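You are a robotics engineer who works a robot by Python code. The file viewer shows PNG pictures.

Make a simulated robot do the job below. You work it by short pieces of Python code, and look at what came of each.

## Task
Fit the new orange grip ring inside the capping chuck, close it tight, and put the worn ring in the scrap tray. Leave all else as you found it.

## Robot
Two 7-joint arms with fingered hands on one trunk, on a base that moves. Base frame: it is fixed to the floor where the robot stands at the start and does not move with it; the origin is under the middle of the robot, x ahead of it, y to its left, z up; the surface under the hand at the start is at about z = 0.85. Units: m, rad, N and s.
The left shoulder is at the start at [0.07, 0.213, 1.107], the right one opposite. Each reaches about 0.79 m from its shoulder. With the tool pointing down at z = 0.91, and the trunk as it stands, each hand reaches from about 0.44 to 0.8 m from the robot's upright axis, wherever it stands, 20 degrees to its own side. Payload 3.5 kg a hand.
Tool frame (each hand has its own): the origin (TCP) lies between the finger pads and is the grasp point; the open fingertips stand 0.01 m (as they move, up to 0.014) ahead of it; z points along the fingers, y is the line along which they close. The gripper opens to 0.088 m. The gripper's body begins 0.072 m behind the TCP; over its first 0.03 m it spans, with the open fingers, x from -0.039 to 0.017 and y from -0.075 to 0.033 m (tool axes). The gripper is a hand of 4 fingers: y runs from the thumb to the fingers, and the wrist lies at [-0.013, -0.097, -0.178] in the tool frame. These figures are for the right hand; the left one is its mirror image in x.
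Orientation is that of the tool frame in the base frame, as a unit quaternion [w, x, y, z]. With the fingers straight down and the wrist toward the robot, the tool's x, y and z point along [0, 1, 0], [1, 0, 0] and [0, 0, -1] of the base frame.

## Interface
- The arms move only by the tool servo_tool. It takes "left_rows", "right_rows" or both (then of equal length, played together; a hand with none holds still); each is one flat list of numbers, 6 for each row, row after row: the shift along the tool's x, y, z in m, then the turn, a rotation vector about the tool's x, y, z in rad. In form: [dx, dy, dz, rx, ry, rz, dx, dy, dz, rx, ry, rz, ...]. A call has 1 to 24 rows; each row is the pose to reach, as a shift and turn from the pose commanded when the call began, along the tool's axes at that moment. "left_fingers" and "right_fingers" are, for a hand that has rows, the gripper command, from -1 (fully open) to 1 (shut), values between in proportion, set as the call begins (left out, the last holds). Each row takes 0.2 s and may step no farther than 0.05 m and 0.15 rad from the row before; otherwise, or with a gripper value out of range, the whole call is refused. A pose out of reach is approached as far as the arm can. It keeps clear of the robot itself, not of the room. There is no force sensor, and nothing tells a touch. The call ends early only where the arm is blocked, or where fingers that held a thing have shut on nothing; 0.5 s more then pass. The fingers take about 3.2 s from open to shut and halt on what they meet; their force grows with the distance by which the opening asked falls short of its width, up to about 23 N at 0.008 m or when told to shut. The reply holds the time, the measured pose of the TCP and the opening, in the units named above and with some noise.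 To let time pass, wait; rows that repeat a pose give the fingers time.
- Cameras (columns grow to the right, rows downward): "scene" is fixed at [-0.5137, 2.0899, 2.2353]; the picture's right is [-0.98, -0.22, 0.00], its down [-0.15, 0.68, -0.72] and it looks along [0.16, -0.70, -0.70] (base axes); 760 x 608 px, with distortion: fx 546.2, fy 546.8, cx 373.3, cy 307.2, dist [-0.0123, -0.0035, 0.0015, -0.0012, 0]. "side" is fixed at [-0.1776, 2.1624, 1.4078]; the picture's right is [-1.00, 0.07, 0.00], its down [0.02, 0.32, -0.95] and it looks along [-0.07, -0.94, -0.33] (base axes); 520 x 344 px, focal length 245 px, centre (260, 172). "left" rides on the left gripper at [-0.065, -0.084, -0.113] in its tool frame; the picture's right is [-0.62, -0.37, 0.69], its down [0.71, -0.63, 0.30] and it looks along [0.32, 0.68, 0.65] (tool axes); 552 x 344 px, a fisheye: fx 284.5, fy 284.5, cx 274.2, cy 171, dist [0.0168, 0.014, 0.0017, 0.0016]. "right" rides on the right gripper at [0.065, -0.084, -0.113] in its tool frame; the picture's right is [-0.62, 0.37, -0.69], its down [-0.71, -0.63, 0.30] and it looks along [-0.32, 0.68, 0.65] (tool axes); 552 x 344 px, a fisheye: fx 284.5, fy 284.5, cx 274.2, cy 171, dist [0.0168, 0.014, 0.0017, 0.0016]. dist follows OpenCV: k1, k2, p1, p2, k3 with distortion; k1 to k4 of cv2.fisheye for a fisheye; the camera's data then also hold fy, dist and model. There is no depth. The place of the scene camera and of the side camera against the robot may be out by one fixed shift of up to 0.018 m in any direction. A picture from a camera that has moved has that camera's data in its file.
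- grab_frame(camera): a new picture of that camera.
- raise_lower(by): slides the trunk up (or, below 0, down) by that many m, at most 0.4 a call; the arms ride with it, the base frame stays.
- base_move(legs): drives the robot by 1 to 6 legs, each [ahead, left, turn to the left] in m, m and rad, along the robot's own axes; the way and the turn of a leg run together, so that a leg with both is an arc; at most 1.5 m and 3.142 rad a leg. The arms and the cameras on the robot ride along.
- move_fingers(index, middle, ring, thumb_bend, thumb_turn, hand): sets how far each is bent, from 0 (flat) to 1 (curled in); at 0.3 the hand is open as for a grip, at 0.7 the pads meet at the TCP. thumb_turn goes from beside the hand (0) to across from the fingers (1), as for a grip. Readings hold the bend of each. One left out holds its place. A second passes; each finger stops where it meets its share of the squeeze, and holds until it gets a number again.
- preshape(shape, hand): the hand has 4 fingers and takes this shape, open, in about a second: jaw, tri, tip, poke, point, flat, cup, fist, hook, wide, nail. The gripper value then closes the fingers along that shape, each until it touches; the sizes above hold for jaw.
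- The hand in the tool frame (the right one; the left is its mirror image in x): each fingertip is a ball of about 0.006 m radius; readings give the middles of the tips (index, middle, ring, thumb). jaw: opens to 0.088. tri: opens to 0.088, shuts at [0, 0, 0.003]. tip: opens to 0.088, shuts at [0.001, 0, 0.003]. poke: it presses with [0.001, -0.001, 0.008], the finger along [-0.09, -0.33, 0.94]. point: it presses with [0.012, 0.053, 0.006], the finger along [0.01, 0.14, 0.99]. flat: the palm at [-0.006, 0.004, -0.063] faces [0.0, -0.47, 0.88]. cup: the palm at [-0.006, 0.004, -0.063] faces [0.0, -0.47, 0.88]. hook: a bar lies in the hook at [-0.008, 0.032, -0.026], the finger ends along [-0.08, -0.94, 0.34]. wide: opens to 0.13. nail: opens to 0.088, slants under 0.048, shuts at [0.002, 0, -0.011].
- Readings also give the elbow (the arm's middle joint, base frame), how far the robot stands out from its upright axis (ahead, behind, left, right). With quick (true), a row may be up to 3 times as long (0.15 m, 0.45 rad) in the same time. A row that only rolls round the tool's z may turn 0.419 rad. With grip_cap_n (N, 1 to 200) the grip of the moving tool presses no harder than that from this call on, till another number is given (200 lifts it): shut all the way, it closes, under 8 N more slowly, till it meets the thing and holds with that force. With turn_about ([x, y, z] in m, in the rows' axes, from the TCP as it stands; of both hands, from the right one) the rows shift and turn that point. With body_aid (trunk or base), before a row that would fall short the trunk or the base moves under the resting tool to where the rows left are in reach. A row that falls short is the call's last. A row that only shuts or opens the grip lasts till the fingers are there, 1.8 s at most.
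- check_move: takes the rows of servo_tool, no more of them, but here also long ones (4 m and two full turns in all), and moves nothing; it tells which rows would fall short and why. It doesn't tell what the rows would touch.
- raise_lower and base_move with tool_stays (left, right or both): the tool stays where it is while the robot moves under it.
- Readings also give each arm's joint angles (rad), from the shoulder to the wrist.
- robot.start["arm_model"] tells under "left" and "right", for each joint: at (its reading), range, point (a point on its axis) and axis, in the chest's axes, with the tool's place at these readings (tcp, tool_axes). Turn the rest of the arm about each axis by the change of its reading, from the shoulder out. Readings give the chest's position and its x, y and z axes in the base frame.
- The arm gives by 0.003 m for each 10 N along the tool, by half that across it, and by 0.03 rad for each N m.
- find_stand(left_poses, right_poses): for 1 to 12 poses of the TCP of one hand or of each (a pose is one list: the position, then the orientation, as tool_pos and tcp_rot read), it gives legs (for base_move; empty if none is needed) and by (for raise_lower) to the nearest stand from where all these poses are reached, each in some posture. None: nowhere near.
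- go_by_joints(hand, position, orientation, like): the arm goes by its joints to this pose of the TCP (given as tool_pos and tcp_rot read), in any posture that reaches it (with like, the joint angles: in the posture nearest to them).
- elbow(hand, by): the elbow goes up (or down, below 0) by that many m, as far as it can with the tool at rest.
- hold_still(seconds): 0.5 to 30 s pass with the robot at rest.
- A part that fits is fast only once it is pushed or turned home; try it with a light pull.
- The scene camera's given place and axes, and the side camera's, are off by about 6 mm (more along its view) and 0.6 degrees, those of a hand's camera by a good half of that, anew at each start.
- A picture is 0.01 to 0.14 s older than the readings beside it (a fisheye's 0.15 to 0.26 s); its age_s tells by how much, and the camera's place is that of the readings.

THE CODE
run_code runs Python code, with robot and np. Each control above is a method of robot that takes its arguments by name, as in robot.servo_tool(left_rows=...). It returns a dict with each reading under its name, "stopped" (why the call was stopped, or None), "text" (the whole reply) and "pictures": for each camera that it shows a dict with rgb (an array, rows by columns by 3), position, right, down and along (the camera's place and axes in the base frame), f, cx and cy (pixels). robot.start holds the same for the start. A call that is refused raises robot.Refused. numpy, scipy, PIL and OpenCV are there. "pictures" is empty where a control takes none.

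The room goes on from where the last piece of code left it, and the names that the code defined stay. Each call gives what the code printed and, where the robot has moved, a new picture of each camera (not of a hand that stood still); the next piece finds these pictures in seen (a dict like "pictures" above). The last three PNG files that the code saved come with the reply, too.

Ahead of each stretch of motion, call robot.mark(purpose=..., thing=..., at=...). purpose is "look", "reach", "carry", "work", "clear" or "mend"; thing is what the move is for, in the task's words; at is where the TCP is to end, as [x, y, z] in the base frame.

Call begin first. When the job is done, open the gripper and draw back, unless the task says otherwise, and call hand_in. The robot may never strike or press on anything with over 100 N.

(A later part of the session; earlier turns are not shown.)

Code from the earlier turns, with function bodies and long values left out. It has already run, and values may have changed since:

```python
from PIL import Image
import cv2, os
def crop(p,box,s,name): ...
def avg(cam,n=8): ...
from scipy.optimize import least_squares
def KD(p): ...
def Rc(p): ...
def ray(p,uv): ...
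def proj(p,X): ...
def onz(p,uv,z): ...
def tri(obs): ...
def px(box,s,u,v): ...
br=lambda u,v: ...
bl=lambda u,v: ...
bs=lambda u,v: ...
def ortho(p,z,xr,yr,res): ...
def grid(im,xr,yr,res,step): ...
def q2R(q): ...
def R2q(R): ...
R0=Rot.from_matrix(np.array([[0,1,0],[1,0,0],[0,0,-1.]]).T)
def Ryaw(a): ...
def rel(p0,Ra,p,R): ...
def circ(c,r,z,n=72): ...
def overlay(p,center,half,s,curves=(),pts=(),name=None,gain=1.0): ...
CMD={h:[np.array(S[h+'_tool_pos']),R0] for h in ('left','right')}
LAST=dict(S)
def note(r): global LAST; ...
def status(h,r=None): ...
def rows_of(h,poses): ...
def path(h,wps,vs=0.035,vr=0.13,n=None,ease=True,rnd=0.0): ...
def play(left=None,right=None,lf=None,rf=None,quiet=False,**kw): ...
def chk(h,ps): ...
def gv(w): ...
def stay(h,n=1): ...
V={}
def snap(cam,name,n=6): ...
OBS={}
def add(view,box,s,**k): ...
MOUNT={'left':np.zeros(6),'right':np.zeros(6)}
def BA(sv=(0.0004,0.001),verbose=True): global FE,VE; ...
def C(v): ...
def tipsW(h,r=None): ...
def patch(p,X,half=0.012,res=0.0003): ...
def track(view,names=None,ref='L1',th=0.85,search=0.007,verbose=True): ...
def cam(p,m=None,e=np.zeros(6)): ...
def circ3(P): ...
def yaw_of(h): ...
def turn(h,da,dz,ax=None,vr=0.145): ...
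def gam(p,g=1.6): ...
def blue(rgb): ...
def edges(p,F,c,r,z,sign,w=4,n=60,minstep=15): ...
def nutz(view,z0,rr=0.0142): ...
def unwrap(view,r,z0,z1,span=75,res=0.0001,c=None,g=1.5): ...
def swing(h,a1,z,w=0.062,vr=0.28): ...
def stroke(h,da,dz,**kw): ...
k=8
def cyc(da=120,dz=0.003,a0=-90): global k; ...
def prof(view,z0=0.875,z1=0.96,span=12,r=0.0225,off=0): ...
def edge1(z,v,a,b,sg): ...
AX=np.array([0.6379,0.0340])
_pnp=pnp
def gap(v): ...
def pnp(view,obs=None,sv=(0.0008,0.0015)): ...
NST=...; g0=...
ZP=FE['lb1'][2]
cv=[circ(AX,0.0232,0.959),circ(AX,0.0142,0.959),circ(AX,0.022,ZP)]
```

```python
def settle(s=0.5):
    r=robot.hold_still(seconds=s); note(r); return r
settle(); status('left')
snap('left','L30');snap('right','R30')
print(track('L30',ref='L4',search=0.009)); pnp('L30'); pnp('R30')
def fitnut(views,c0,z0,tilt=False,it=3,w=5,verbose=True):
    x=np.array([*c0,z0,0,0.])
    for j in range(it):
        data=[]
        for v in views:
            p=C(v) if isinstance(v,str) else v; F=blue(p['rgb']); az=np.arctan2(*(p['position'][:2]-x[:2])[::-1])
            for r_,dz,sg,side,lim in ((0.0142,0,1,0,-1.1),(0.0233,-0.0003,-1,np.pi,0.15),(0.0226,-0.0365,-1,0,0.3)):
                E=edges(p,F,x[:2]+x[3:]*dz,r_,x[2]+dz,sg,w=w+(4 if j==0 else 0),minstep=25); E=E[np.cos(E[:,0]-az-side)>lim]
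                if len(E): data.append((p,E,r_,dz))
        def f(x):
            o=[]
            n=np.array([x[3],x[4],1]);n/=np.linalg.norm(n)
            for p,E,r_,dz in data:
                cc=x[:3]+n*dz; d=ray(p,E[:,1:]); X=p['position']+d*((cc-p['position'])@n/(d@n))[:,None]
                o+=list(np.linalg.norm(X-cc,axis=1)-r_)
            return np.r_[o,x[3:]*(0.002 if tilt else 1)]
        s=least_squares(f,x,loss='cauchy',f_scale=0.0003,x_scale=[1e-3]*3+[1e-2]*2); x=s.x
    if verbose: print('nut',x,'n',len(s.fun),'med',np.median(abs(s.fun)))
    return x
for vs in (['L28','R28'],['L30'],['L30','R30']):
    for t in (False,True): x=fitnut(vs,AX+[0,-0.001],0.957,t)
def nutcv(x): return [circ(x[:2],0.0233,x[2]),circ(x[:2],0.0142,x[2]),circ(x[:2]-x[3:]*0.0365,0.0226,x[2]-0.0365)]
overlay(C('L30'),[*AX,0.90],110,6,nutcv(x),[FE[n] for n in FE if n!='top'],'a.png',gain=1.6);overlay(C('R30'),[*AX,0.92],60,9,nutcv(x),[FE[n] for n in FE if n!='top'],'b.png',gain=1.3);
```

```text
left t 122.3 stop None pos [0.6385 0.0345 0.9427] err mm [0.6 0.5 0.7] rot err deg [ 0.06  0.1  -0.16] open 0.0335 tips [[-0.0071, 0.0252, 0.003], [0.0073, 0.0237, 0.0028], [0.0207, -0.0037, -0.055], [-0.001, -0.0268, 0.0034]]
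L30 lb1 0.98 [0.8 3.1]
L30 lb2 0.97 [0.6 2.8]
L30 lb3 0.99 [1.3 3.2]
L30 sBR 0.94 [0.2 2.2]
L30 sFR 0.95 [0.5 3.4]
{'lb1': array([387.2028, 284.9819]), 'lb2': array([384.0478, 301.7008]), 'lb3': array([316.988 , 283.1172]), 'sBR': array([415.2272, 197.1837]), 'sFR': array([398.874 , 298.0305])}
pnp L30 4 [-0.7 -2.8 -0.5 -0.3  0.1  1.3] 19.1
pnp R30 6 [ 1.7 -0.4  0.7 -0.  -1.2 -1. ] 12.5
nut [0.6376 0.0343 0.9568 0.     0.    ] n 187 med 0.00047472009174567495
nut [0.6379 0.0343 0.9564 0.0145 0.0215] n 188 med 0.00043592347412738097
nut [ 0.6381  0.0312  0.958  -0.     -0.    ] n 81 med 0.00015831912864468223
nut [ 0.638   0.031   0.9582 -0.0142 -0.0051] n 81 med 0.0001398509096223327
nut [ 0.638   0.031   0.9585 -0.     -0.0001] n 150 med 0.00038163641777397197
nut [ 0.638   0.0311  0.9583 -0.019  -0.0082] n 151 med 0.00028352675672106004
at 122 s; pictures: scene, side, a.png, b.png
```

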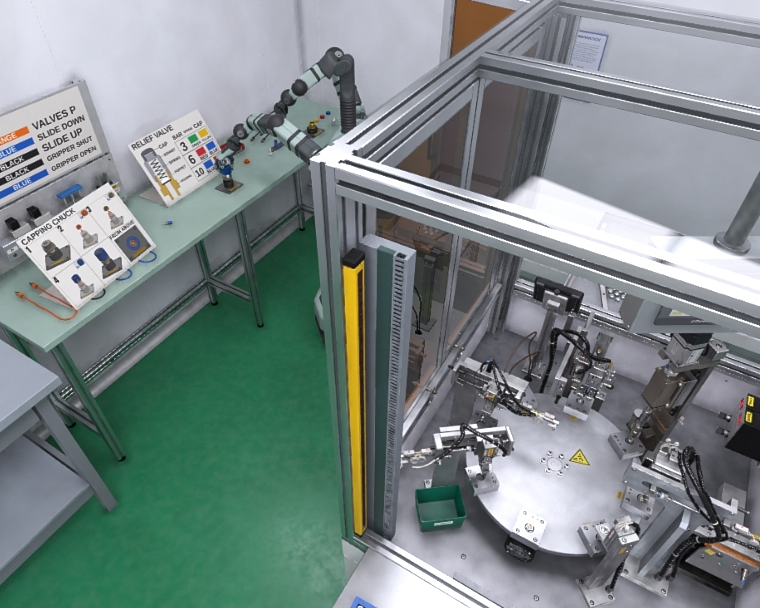

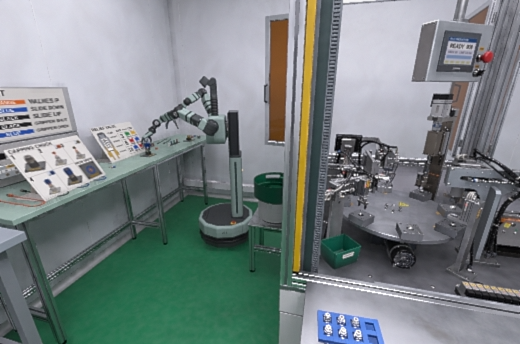

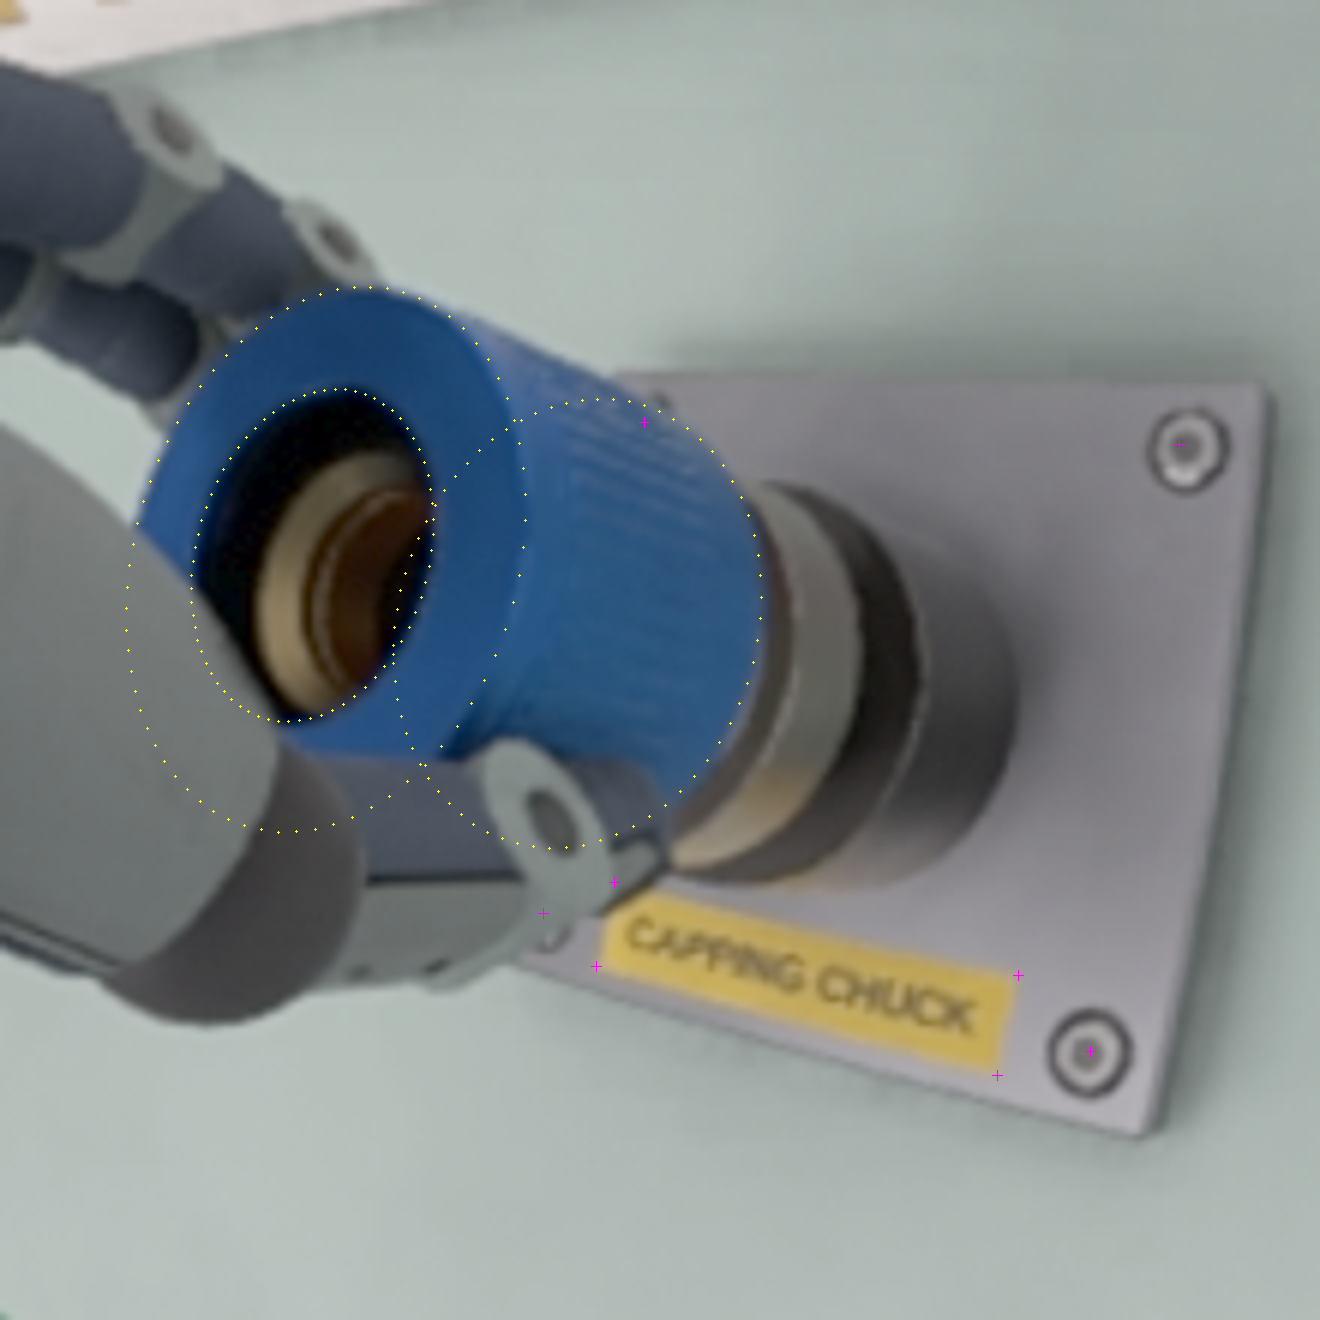

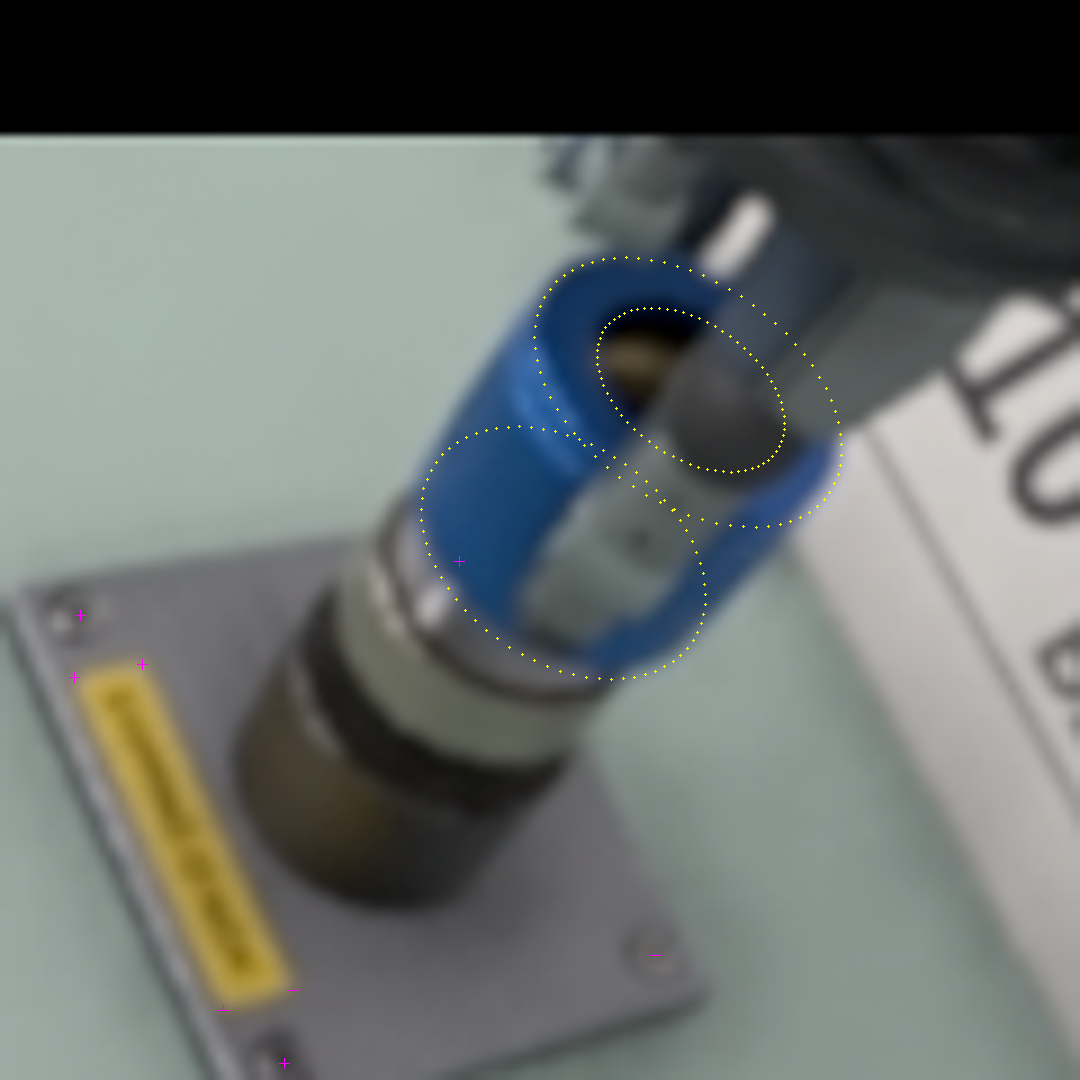

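```python
NP=np.array([0.64,0.185])
p0=CMD['left'][0].copy(); Rn=CMD['left'][1]
robot.mark(purpose='carry',thing='blue nut of the capping chuck',at=[*NP,0.872])
ps=[(p0+[0,0.0015,0.001],Rn),(p0+[0,0.0028,0.004],Rn)]+[(p0+[0,0.0028,z],Rn) for z in (0.009,0.016,0.024,0.032,0.040)]
sv_=CMD['left']; CMD['left']=list(ps[-1])
ps+=path('left',[(p0+[0,0.006,0.056],Rn),([0.64,0.11,0.99],Ryaw(22)),([*NP,0.93],Ryaw(10)),([*NP,0.888],Ryaw(10))],vs=0.025,rnd=0.02)
CMD['left']=sv_
print(len(ps),np.array([p for p,_ in ps])); chk('left',ps)
play(left=ps)
snap('left','L31');snap('right','R31'); pnp('R31')
overlay(C('R31'),[*AX,0.92],50,11,name='b.png',gain=1.3); crop(V['L31'],(0,0,552,344),2.5,'a.png')
```

```text
17 [[0.6379 0.0355 0.943 ]
 [0.6379 0.0368 0.946 ]
 [0.6379 0.0368 0.951 ]
 [0.6379 0.0368 0.958 ]
 [0.6379 0.0368 0.966 ]
 [0.6379 0.0368 0.974 ]
 [0.6379 0.0368 0.982 ]
 [0.638  0.0407 0.9922]
 [0.6385 0.061  0.9956]
 [0.6393 0.0858 0.9928]
 [0.6398 0.1094 0.9869]
 [0.64   0.13   0.974 ]
 [0.64   0.1495 0.9584]
 [0.64   0.169  0.9428]
 [0.64   0.1822 0.9241]
 [0.64   0.185  0.9005]
 [0.64   0.185  0.888 ]]
every row is in reach
left fingertips at the last pose, as now bent (base frame): [[0.666, 0.182, 0.885], [0.662, 0.196, 0.885], [0.632, 0.205, 0.943], [0.613, 0.179, 0.885]]
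left t 126.8 stop None pos [0.6401 0.1837 0.8886] err mm [ 0.1 -1.3  0.6] rot err deg [0.16 0.01 0.14] open 0.0336 tips [[-0.0071, 0.0252, 0.003], [0.0081, 0.0236, 0.003], [0.0209, -0.0025, -0.054], [0.0006, -0.0263, 0.0032]]
pnp R31 6 [ 0.9 -1.   0.4 -0.6 -0.7 -0.7] 8.1
at 127 s; pictures: scene, left, side, b.png, a.png
```

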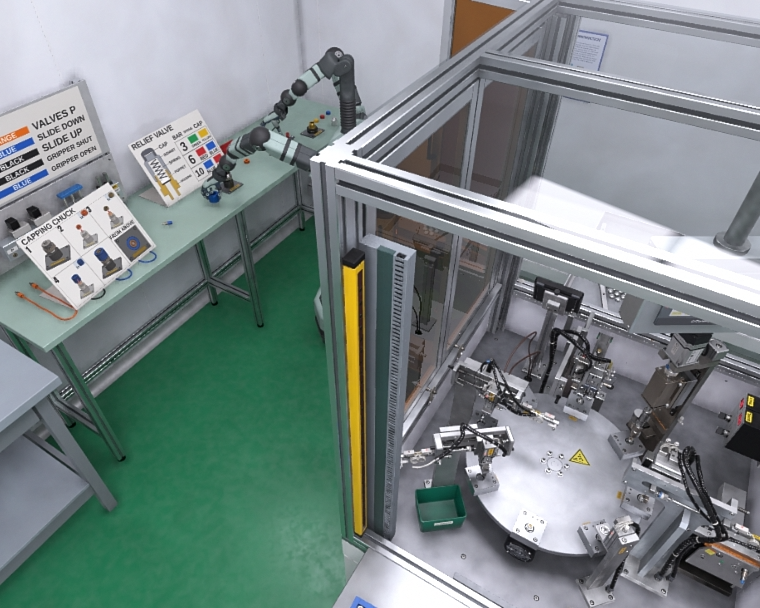

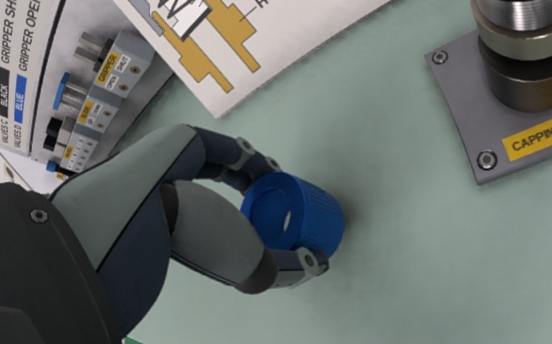

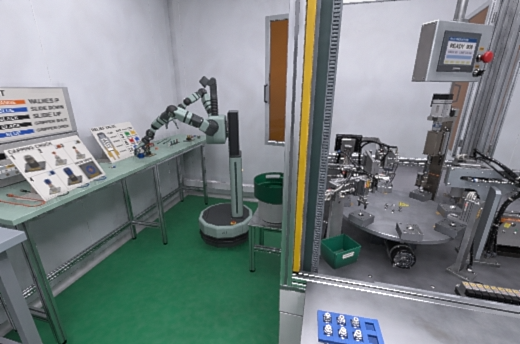

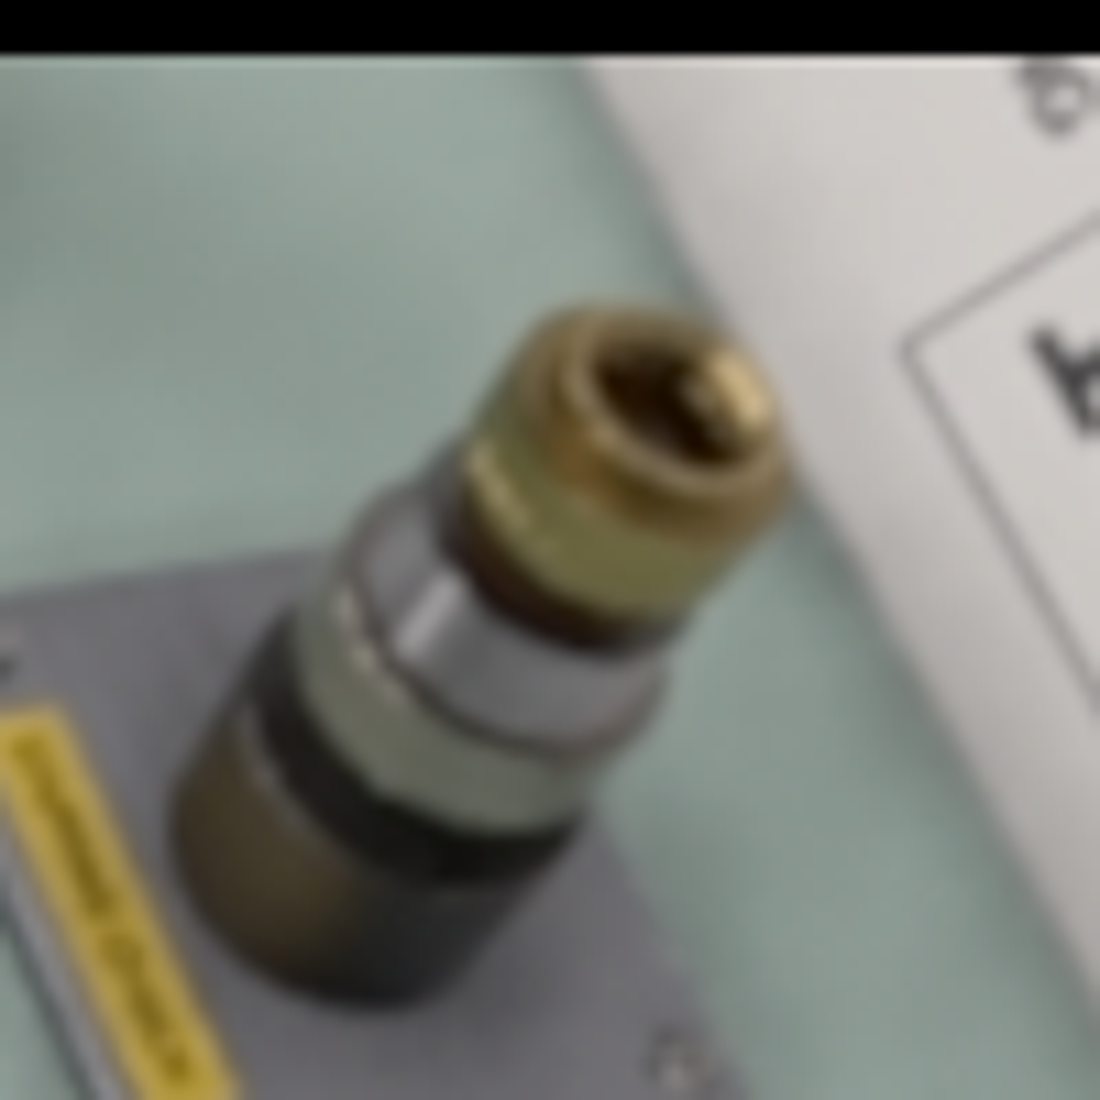

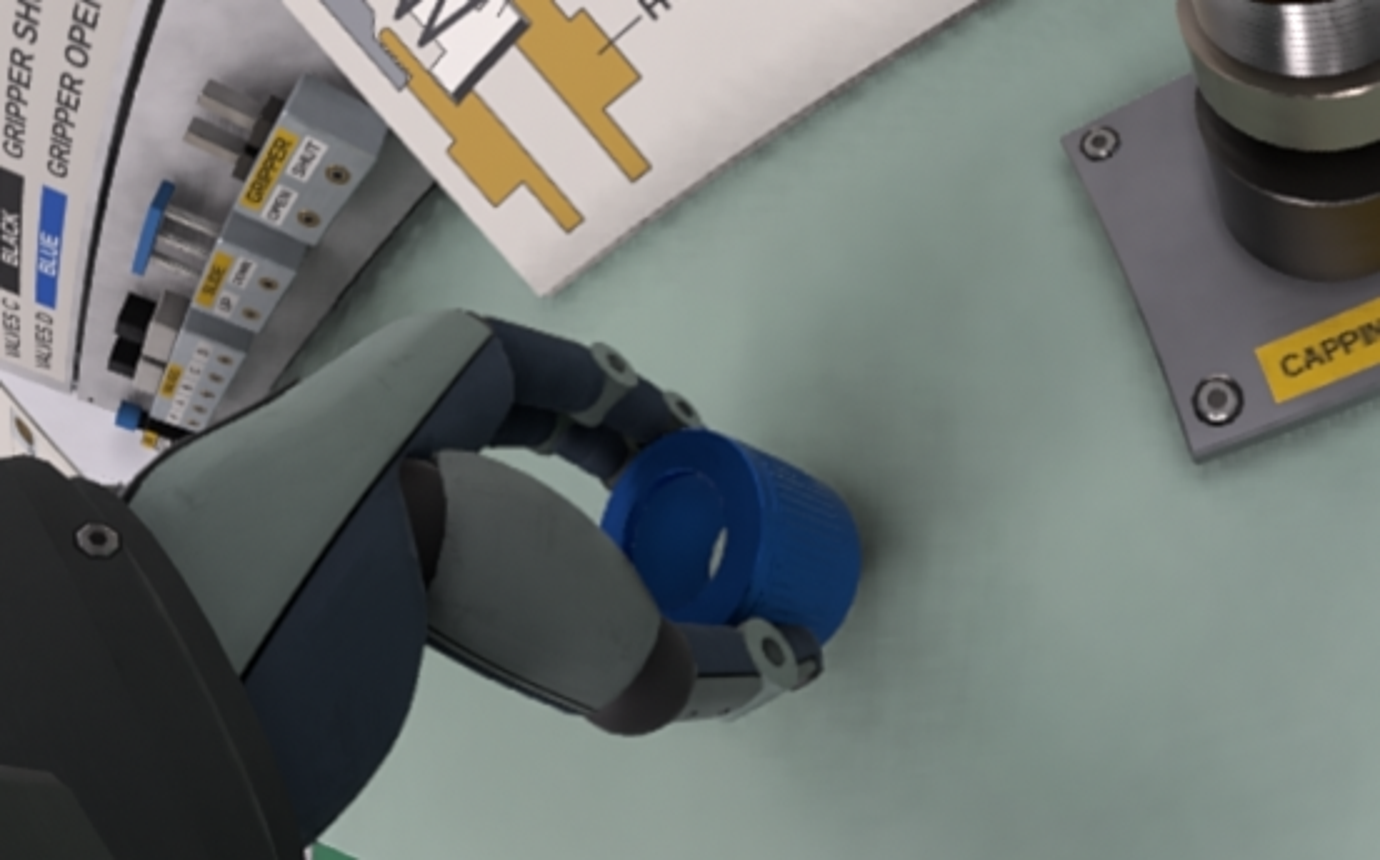

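```python
add('tmp',(0,0),2.5,sBL=(1099,142),sFL=(1217,400),lb4=(1254,350),lb3=(1276,404)); o=OBS.pop('tmp'); pnp('L31',o)
ex=(FE['sBL']+FE['sBR']-FE['sFL']-FE['sFR'])[:2]; ex/=np.linalg.norm(ex); ey=np.array([-ex[1],ex[0]])
def rect(c,a,b,z,n=30):
    q=[c+ex*s*a+ey*t*b for s,t in ((1,1),(1,-1),(-1,-1),(-1,1),(1,1))]
    return np.array([[*(q[i]+(q[i+1]-q[i])*u),z] for i in range(4) for u in np.linspace(0,1,n)])
pc=np.mean([FE[n] for n in ('sFL','sFR','sBL','sBR')],axis=0)[:2]
cv=[rect(pc,0.0435,0.0485,ZP,15),rect(pc,0.0435,0.0485,0.851,15)]
overlay(C('L31'),FE['sFL'],50,11,cv,name='a.png',gain=1.3);overlay(C('R31'),FE['sFR']+[0.02,0,0],40,13,cv,name='b.png',gain=1.3)
cv=[circ(AX,0.0135,0.9505),circ(AX,0.0175,0.945),circ(AX,0.0175,0.933),circ(AX,0.014,0.924),circ(AX,0.018,0.924)]
overlay(C('R31'),[*AX,0.93],35,15,cv,name='c.png',gain=1.3);
x=fitnut(['L31'],NP,0.905,True)
```

```text
pnp L31 4 [-0.4  1.4  0.2 -0.  -0.5 -1.4] 11.4
nut [ 0.6392  0.1842  0.9053 -0.0324 -0.0234] n 42 med 7.54597711111523e-05
at 127 s; pictures: a.png, b.png, c.png
```

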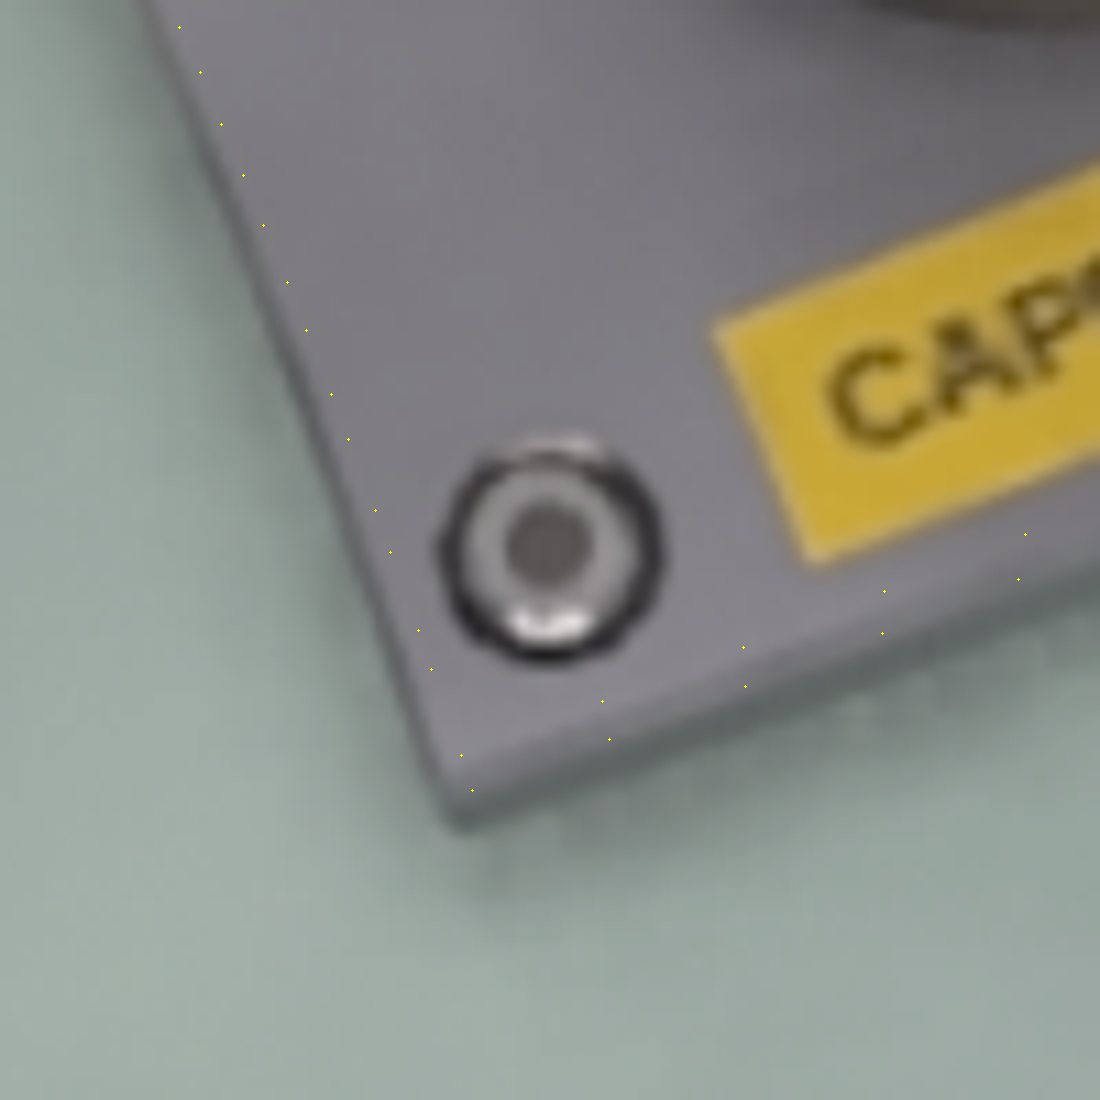

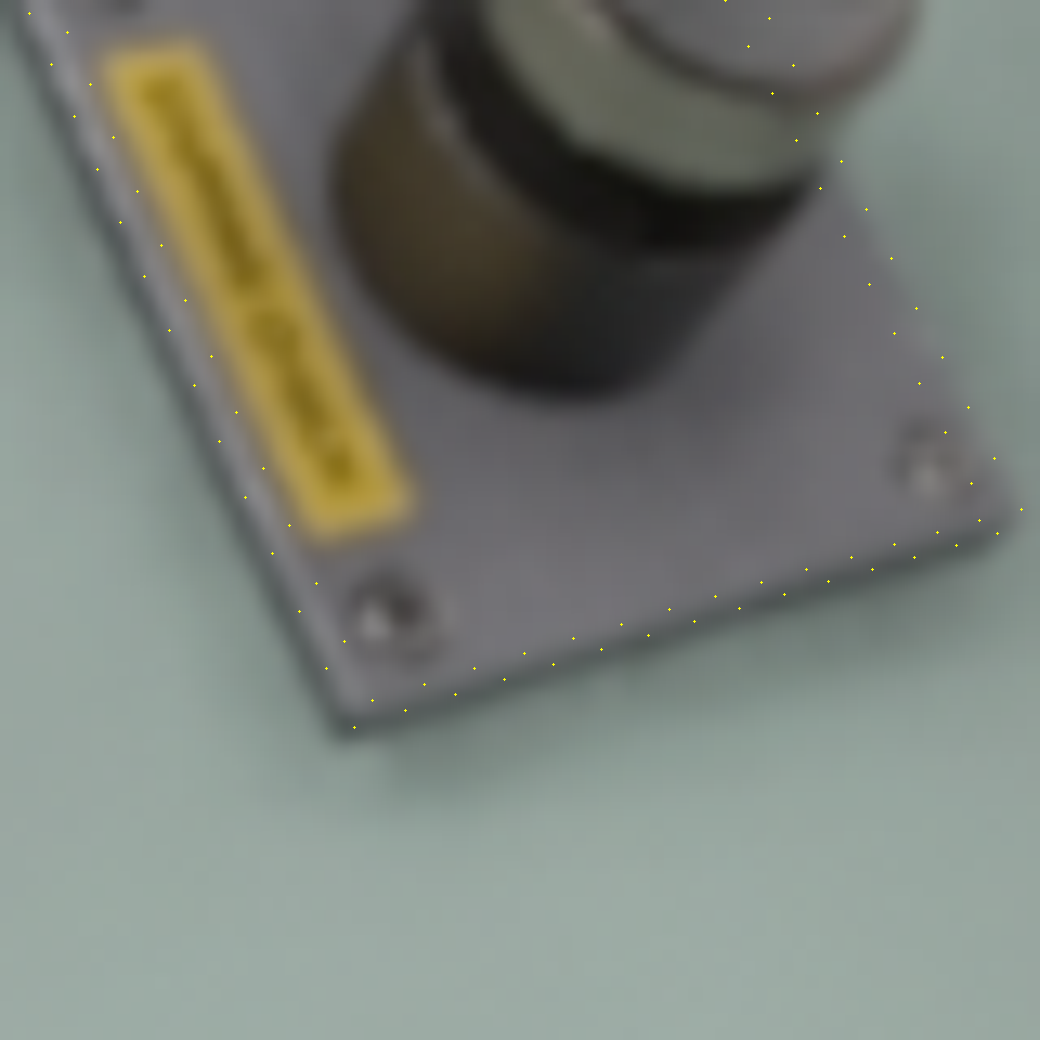

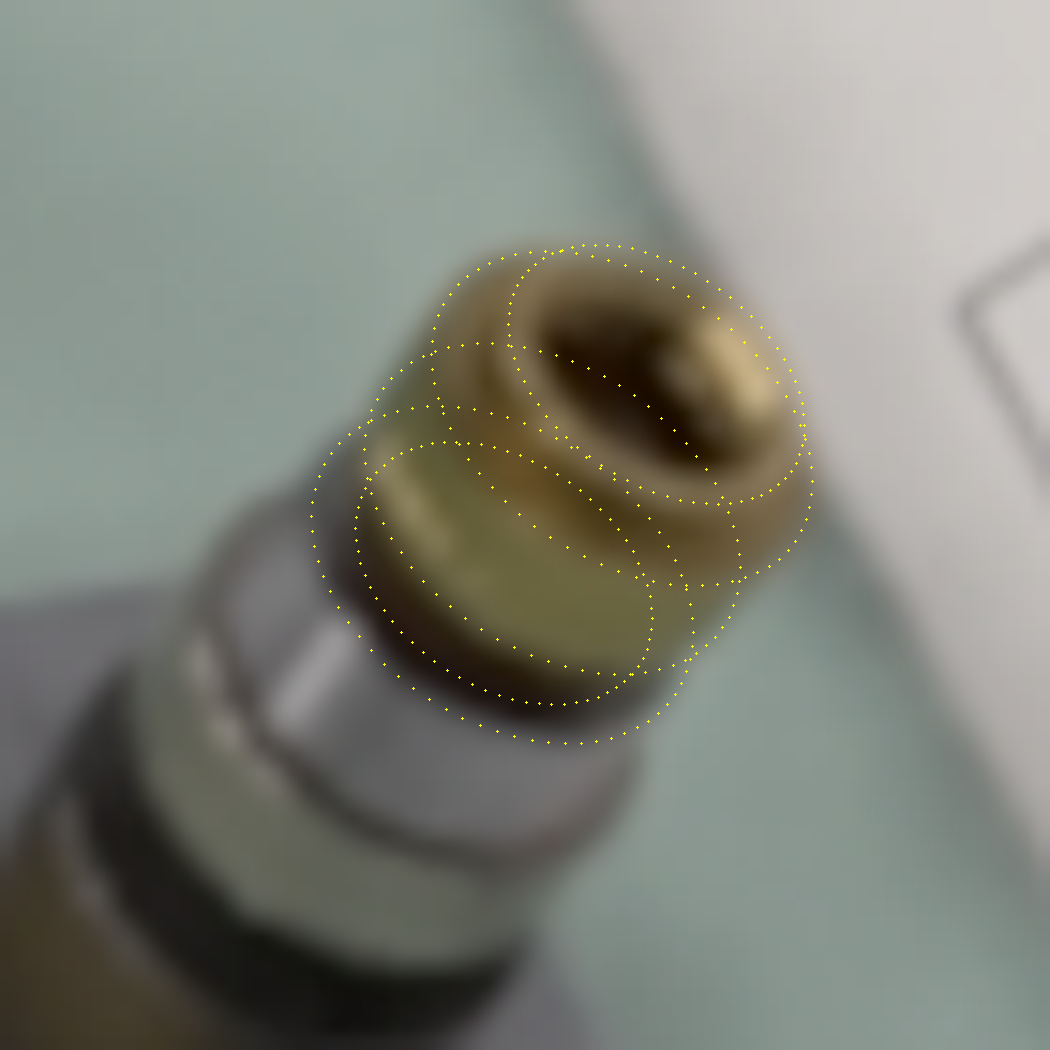

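```python
robot.mark(purpose='carry',thing='blue nut of the capping chuck',at=[*NP,0.8688])
play(left=[(np.array([*NP,z]),Ryaw(10)) for z in (0.883,0.877,0.873,0.8705,0.8688)])
snap('left','L32'); pnp('L32'); x=fitnut(['L32'],NP,0.888,True); x=fitnut(['L32'],NP,0.888,False)
crop(V['L32'],(0,0,552,344),2.5,'a.png')
```

```text
left t 128.2 stop None pos [0.6405 0.1849 0.8687] err mm [ 0.5 -0.1 -0.1] rot err deg [0.16 0.01 0.14] open 0.0337 tips [[-0.0071, 0.0252, 0.003], [0.0081, 0.0236, 0.003], [0.0209, -0.0025, -0.054], [0.0, -0.0265, 0.003]]
pnp L32 2 [-0.4 -1.4  0.7 -0.1 -0.  -0.4] 28.5
nut [ 0.6396  0.1835  0.8859 -0.0214 -0.0144] n 50 med 0.00010715912992073813
nut [ 0.6401  0.1839  0.8858 -0.     -0.    ] n 49 med 0.0001345056023478175
at 128 s; pictures: scene, left, side, a.png
```

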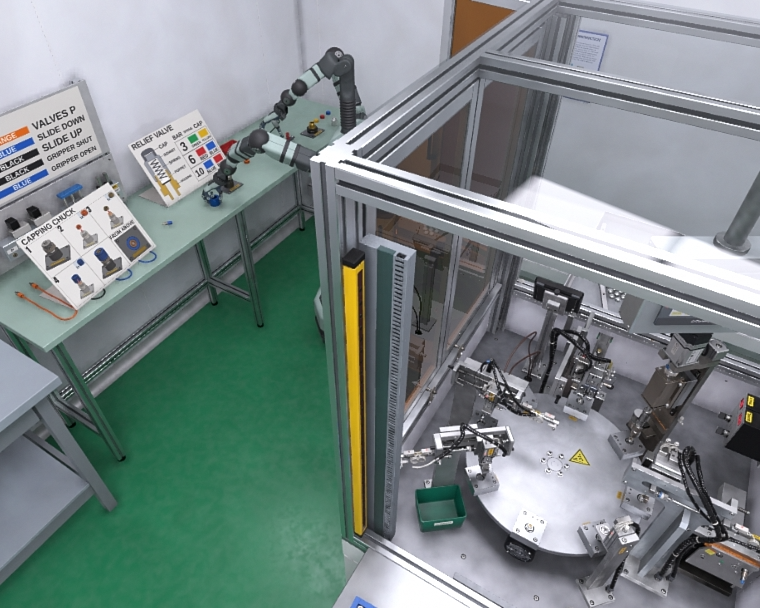

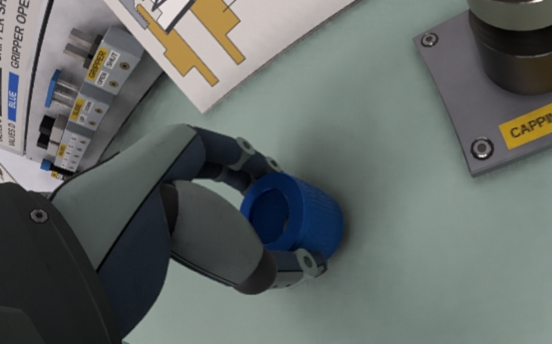

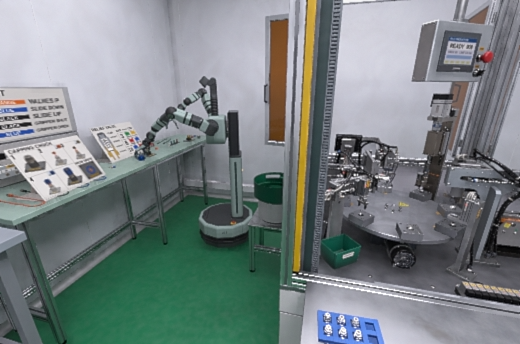

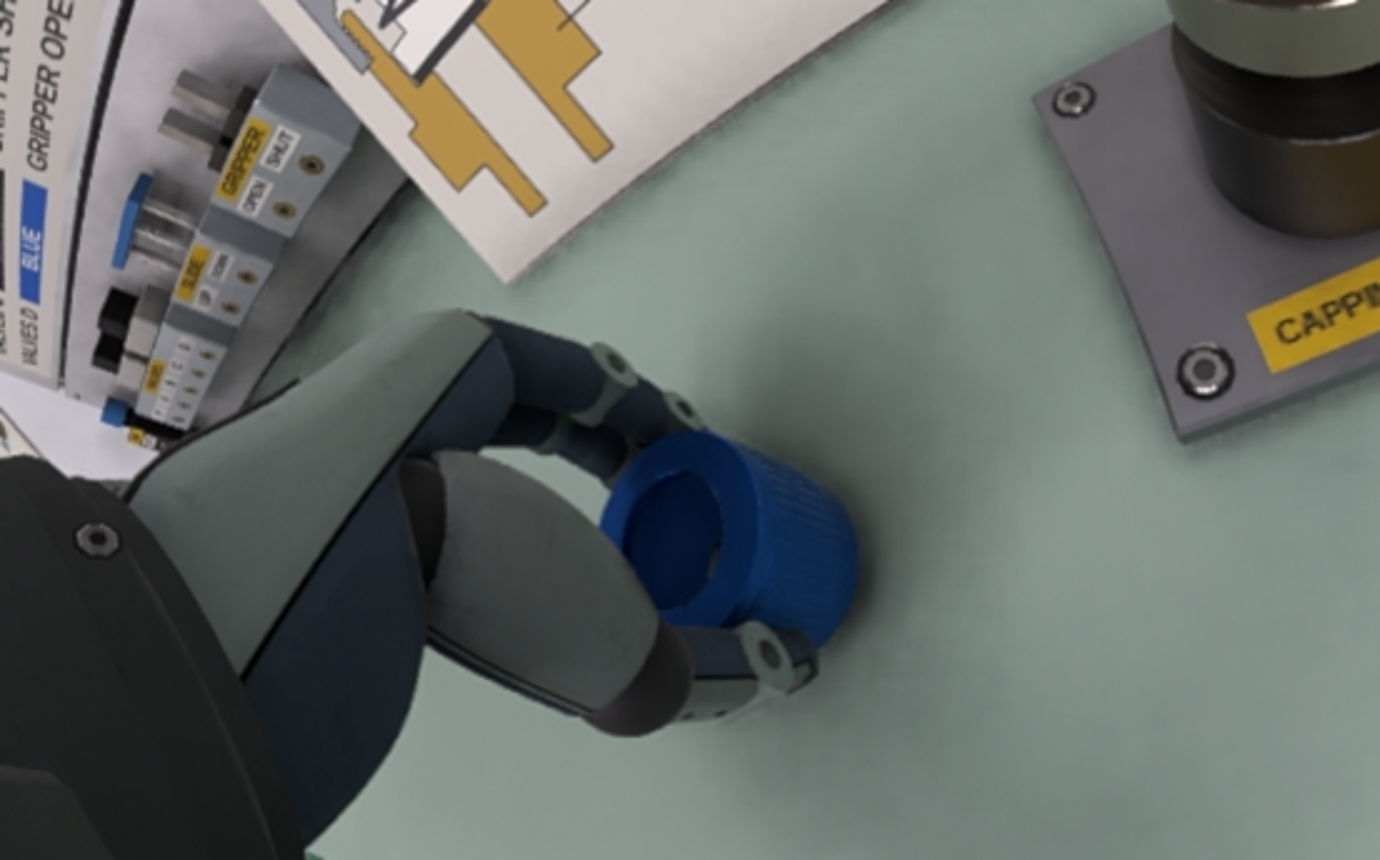

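```python
robot.mark(purpose='carry',thing='blue nut of the capping chuck',at=[*NP,0.8665])
play(left=[(np.array([*NP,z]),Ryaw(10)) for z in (0.8675,0.8665)])
snap('left','L33')
add('tmp',(0,0),2.5,sBL=(1073,99),sFL=(1205,370),lb4=(1246,312),lb3=(1272,374)); o32=OBS.pop('tmp'); pnp('L32',o32)
def lk(a,b,pts,win=21):
    g=lambda v:cv2.cvtColor(V[v]['rgb'],cv2.COLOR_RGB2GRAY)
    P0=np.float32(list(pts.values())).reshape(-1,1,2); P1,st,er=cv2.calcOpticalFlowPyrLK(g(a),g(b),P0,None,winSize=(win,win),maxLevel=2)
    return {n:P1[i,0].astype(float) for i,n in enumerate(pts)}
o33=lk('L32','L33',o32); print({n:o33[n]-o32[n] for n in o32})
print('expected for 2.3mm',{n:proj(C('L32'),FE[n]+[0,0,0.0023])-proj(C('L32'),FE[n]) for n in o32})
pnp('L33',o33); x=fitnut(['L33'],NP,0.885,True)
```

```text
left t 128.8 stop None pos [0.6401 0.1852 0.8674] err mm [0.1 0.2 0.9] rot err deg [0.16 0.01 0.14] open 0.0337 tips [[-0.0071, 0.0252, 0.003], [0.0081, 0.0236, 0.003], [0.0209, -0.0025, -0.054], [0.0, -0.0265, 0.003]]
pnp L32 4 [-0.1 -1.1  1.1 -0.5 -0.9 -1.7] 30.7
{'sBL': array([-0.6469, -2.7989]), 'sFL': array([ 0.1501, -2.4132]), 'lb4': array([ 0.1066, -2.7866]), 'lb3': array([ 0.3589, -2.4264])}
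expected for 2.3mm {'sBL': array([-1.3059, -2.5704]), 'sFL': array([-0.5186, -2.0137]), 'lb4': array([-0.3355, -2.3204]), 'lb3': array([-0.0936, -2.0572])}
pnp L33 4 [ 0.1 -0.9  0.7 -0.4 -0.7 -1.6] 27.0
nut [ 0.6397  0.184   0.8848 -0.0245 -0.0056] n 44 med 0.00015364735779566444
at 129 s; pictures: scene, side
```

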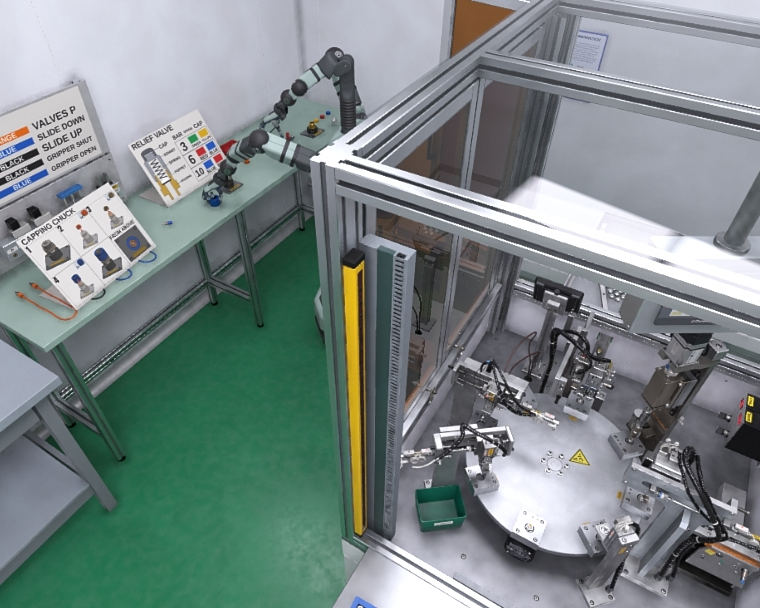

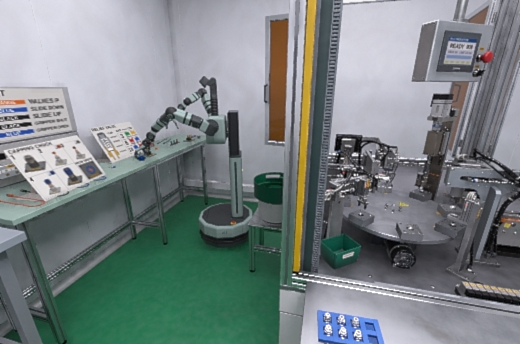

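```python
add('L31',(0,0),2.5,sBL=(1099,142),sFL=(1217,400),lb4=(1254,350),lb3=(1276,404))
OBS['L32']=o32;OBS['L33']=o33
for v in ('L10','L16','L22','L26'): OBS[v]=track(v,ref='L3',verbose=False)
for v in ('L11','L21','L30'): OBS[v]=track(v,ref='L4',verbose=False)
FE0=dict(FE);M0=dict(MOUNT);VE0=dict(VE)
BA(sv=(0.001,0.0015))
print(np.linalg.norm(FE['sFL']-FE['sFR']),np.linalg.norm(FE['sFL']-FE['sBL']))
for v in ('L31','L32','L33'): x=fitnut([v],NP,V[v]['tp'][2]+0.0165,True); print(x[2]-V[v]['tp'][2]-VE[v][2])
Image.fromarray(np.hstack([np.array(Image.fromarray(gam(V[n],1.6)).crop((230,150,380,290)).resize((750,700),Image.BICUBIC)) for n in ('L32','L33')])).save('b.png')
```

```text
chi2 121.3623181097503 182
{'left': array([ 0.0018, -0.0005, -0.0002, -0.0028, -0.0058, -0.0011]), 'right': array([-0.0043, -0.0003,  0.0002, -0.0016, -0.0035,  0.0019])}
lb1 [0.6012 0.014  0.8566] [0.4 0.4 2.1]
lb2 [0.5894 0.0177 0.8564] [0.4 0.4 2.1]
lb3 [0.6081 0.0757 0.8565] [0.3 0.3 2.1]
lb4 [0.6197 0.072  0.8565] [0.3 0.3 2.1]
ring [ 0.6474 -0.201   0.8635] [1.1 1.4 2.5]
sBL [0.6852 0.062  0.8569] [0.5 0.4 2.1]
sBR [ 0.6601 -0.0156  0.8569] [0.4 0.4 2.1]
sFL [0.6162 0.0845 0.8569] [0.3 0.3 2.1]
sFR [0.5911 0.0057 0.857 ] [0.4 0.4 2.1]
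top [0.6379 0.0347 0.95  ] [0.5 0.5 2. ]
L1 [ 0.8 -0.2 -0.3 -0.  -0.3 -0.3]
R1 [-0.  -0.7 -0.  -0.3 -0.2 -0.1]
L0 [ 0.1  0.5 -0.3  0.1  0.5  1.3]
L2 [ 0.1 -0.3 -0.2 -0.1  0.2  0.8]
L3 [-0.1  0.4 -0.1  0.1  0.1  0.6]
L4 [ 0.   0.5 -0.2  0.2  0.5 -2.5]
L31 [-0.1  1.6 -0.3  0.2 -0.1 -0.5]
L32 [ 0.  -0.8  0.9 -0.3 -0.6 -1.2]
L33 [ 0.2 -0.7  0.4 -0.1 -0.5 -0.9]
L10 [0.2 0.8 0.3 0.  0.3 0.9]
L16 [-0.5 -0.5  0.1 -0.1  0.2  0.7]
L22 [-0.4  0.2 -0.6  0.2  0.1 -0. ]
L26 [-0.2 -0.2 -0.1 -0.1  0.3  0.9]
L11 [ 0.2  1.1  0.2  0.3  0.1 -0.8]
L21 [ 0.4  0.5  0.8  0.1  0.2 -1.2]
L30 [-0.6 -2.2 -0.5 -0.7 -0.4  2.5]
0.08271667104623158 0.07254044138864195
nut [ 0.6392  0.1844  0.9046 -0.0343 -0.0219] n 41 med 6.9988565329554e-05
0.016305008815914738
nut [ 0.6398  0.1841  0.886  -0.0235 -0.0115] n 50 med 0.00012076853858068726
0.01640872069444431
nut [ 0.6394  0.1841  0.8846 -0.0253 -0.005 ] n 44 med 0.00014924698898000858
0.016802245635871273
at 129 s; pictures: b.png
```

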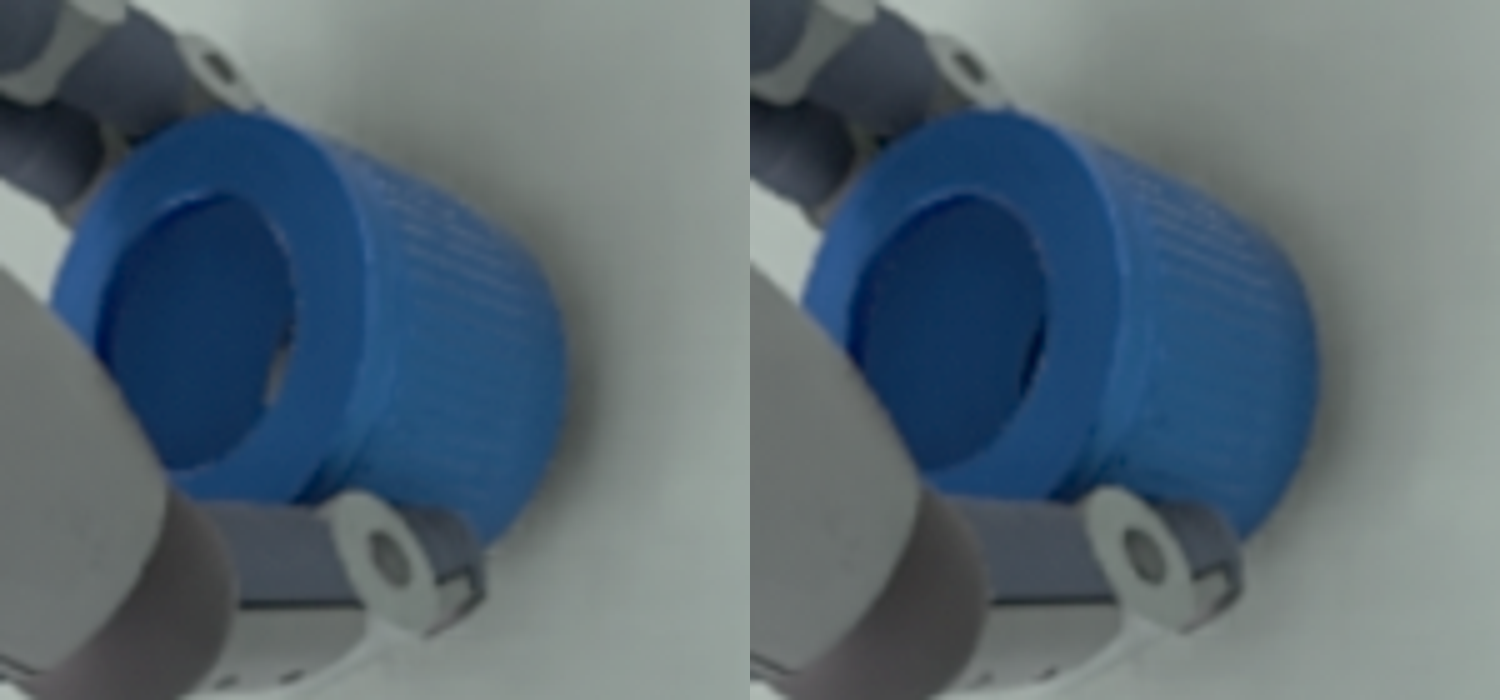

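```python
ZB=0.848; ZP=FE['lb1'][2]
NUTPOSE=(CMD['left'][0].copy(),CMD['left'][1])
robot.mark(purpose='clear',thing='blue nut of the capping chuck',at=[*NP,0.8665])
play(left=stay('left'),lf=gv(0.064))
snap('left','L34')
YB=-60
robot.mark(purpose='reach',thing='brass ring of the capping chuck',at=[*AX,0.942])
ps=path('left',[([*NP,0.93],Ryaw(10)),([0.64,0.13,0.99],Ryaw(-22)),([AX[0],0.045,0.995],Ryaw(YB+3)),([*AX,0.968],Ryaw(YB))],vs=0.028,rnd=0.018)
print(len(ps),np.array([p for p,_ in ps]))
play(left=ps); settle()
snap('left','L35');snap('right','R35'); pnp('L35');pnp('R35')
pnp('L34',lk('L33','L34',o33)); xN=fitnut(['L34'],NP,0.885,False); fitnut(['L34'],NP,0.885,True)
cv=[circ(AX,0.0135,0.9505),circ(AX,0.0175,0.945),circ(AX,0.0175,0.933),circ(AX,0.018,0.924)]
overlay(C('L35'),[*AX,0.945],90,7,cv,tipsW('left'),name='a.png',gain=1.3);overlay(C('R35'),[*AX,0.93],50,10,cv,tipsW('left'),name='b.png',gain=1.3);
```

```text
left t 130.4 stop None pos [0.64   0.185  0.8671] err mm [0.  0.  0.6] rot err deg [0.16 0.01 0.14] open 0.0667 tips [[-0.0066, 0.0379, 0.0038], [0.007, 0.0386, 0.0037], [0.0216, -0.0051, -0.0471], [-0.0002, -0.0387, 0.0023]]
14 [[0.64   0.185  0.8798]
 [0.64   0.185  0.9063]
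 [0.64   0.182  0.9295]
 [0.64   0.1716 0.9446]
 [0.64   0.1595 0.9578]
 [0.64   0.1474 0.971 ]
 [0.64   0.1351 0.9838]
 [0.6398 0.1203 0.9904]
 [0.6393 0.1032 0.9916]
 [0.6389 0.0861 0.9926]
 [0.6385 0.069  0.9936]
 [0.6381 0.0522 0.9935]
 [0.6379 0.039  0.9803]
 [0.6379 0.034  0.968 ]]
left t 133.6 stop None pos [0.6387 0.0333 0.9688] err mm [ 0.8 -0.7  0.8] rot err deg [ 0.08  0.14 -0.09] open 0.0667 tips [[-0.0066, 0.0379, 0.0038], [0.007, 0.0386, 0.0037], [0.0216, -0.0051, -0.0471], [-0.0002, -0.0387, 0.0023]]
pnp L35 6 [-0.4 -0.1  0.3  0.   0.2  0.1] 7.1
pnp R35 7 [ 0.6 -1.6  0.6 -1.  -1.  -0.2] 15.3
pnp L34 4 [ 0.5 -0.8  0.  -0.  -0.3 -1.1] 13.9
nut [ 0.6399  0.1845  0.8837 -0.     -0.    ] n 52 med 0.0002185269730045035
nut [ 0.6394  0.1849  0.8834 -0.0342  0.016 ] n 52 med 0.00014882328673550878
at 134 s; pictures: scene, left, side, a.png, b.png
```

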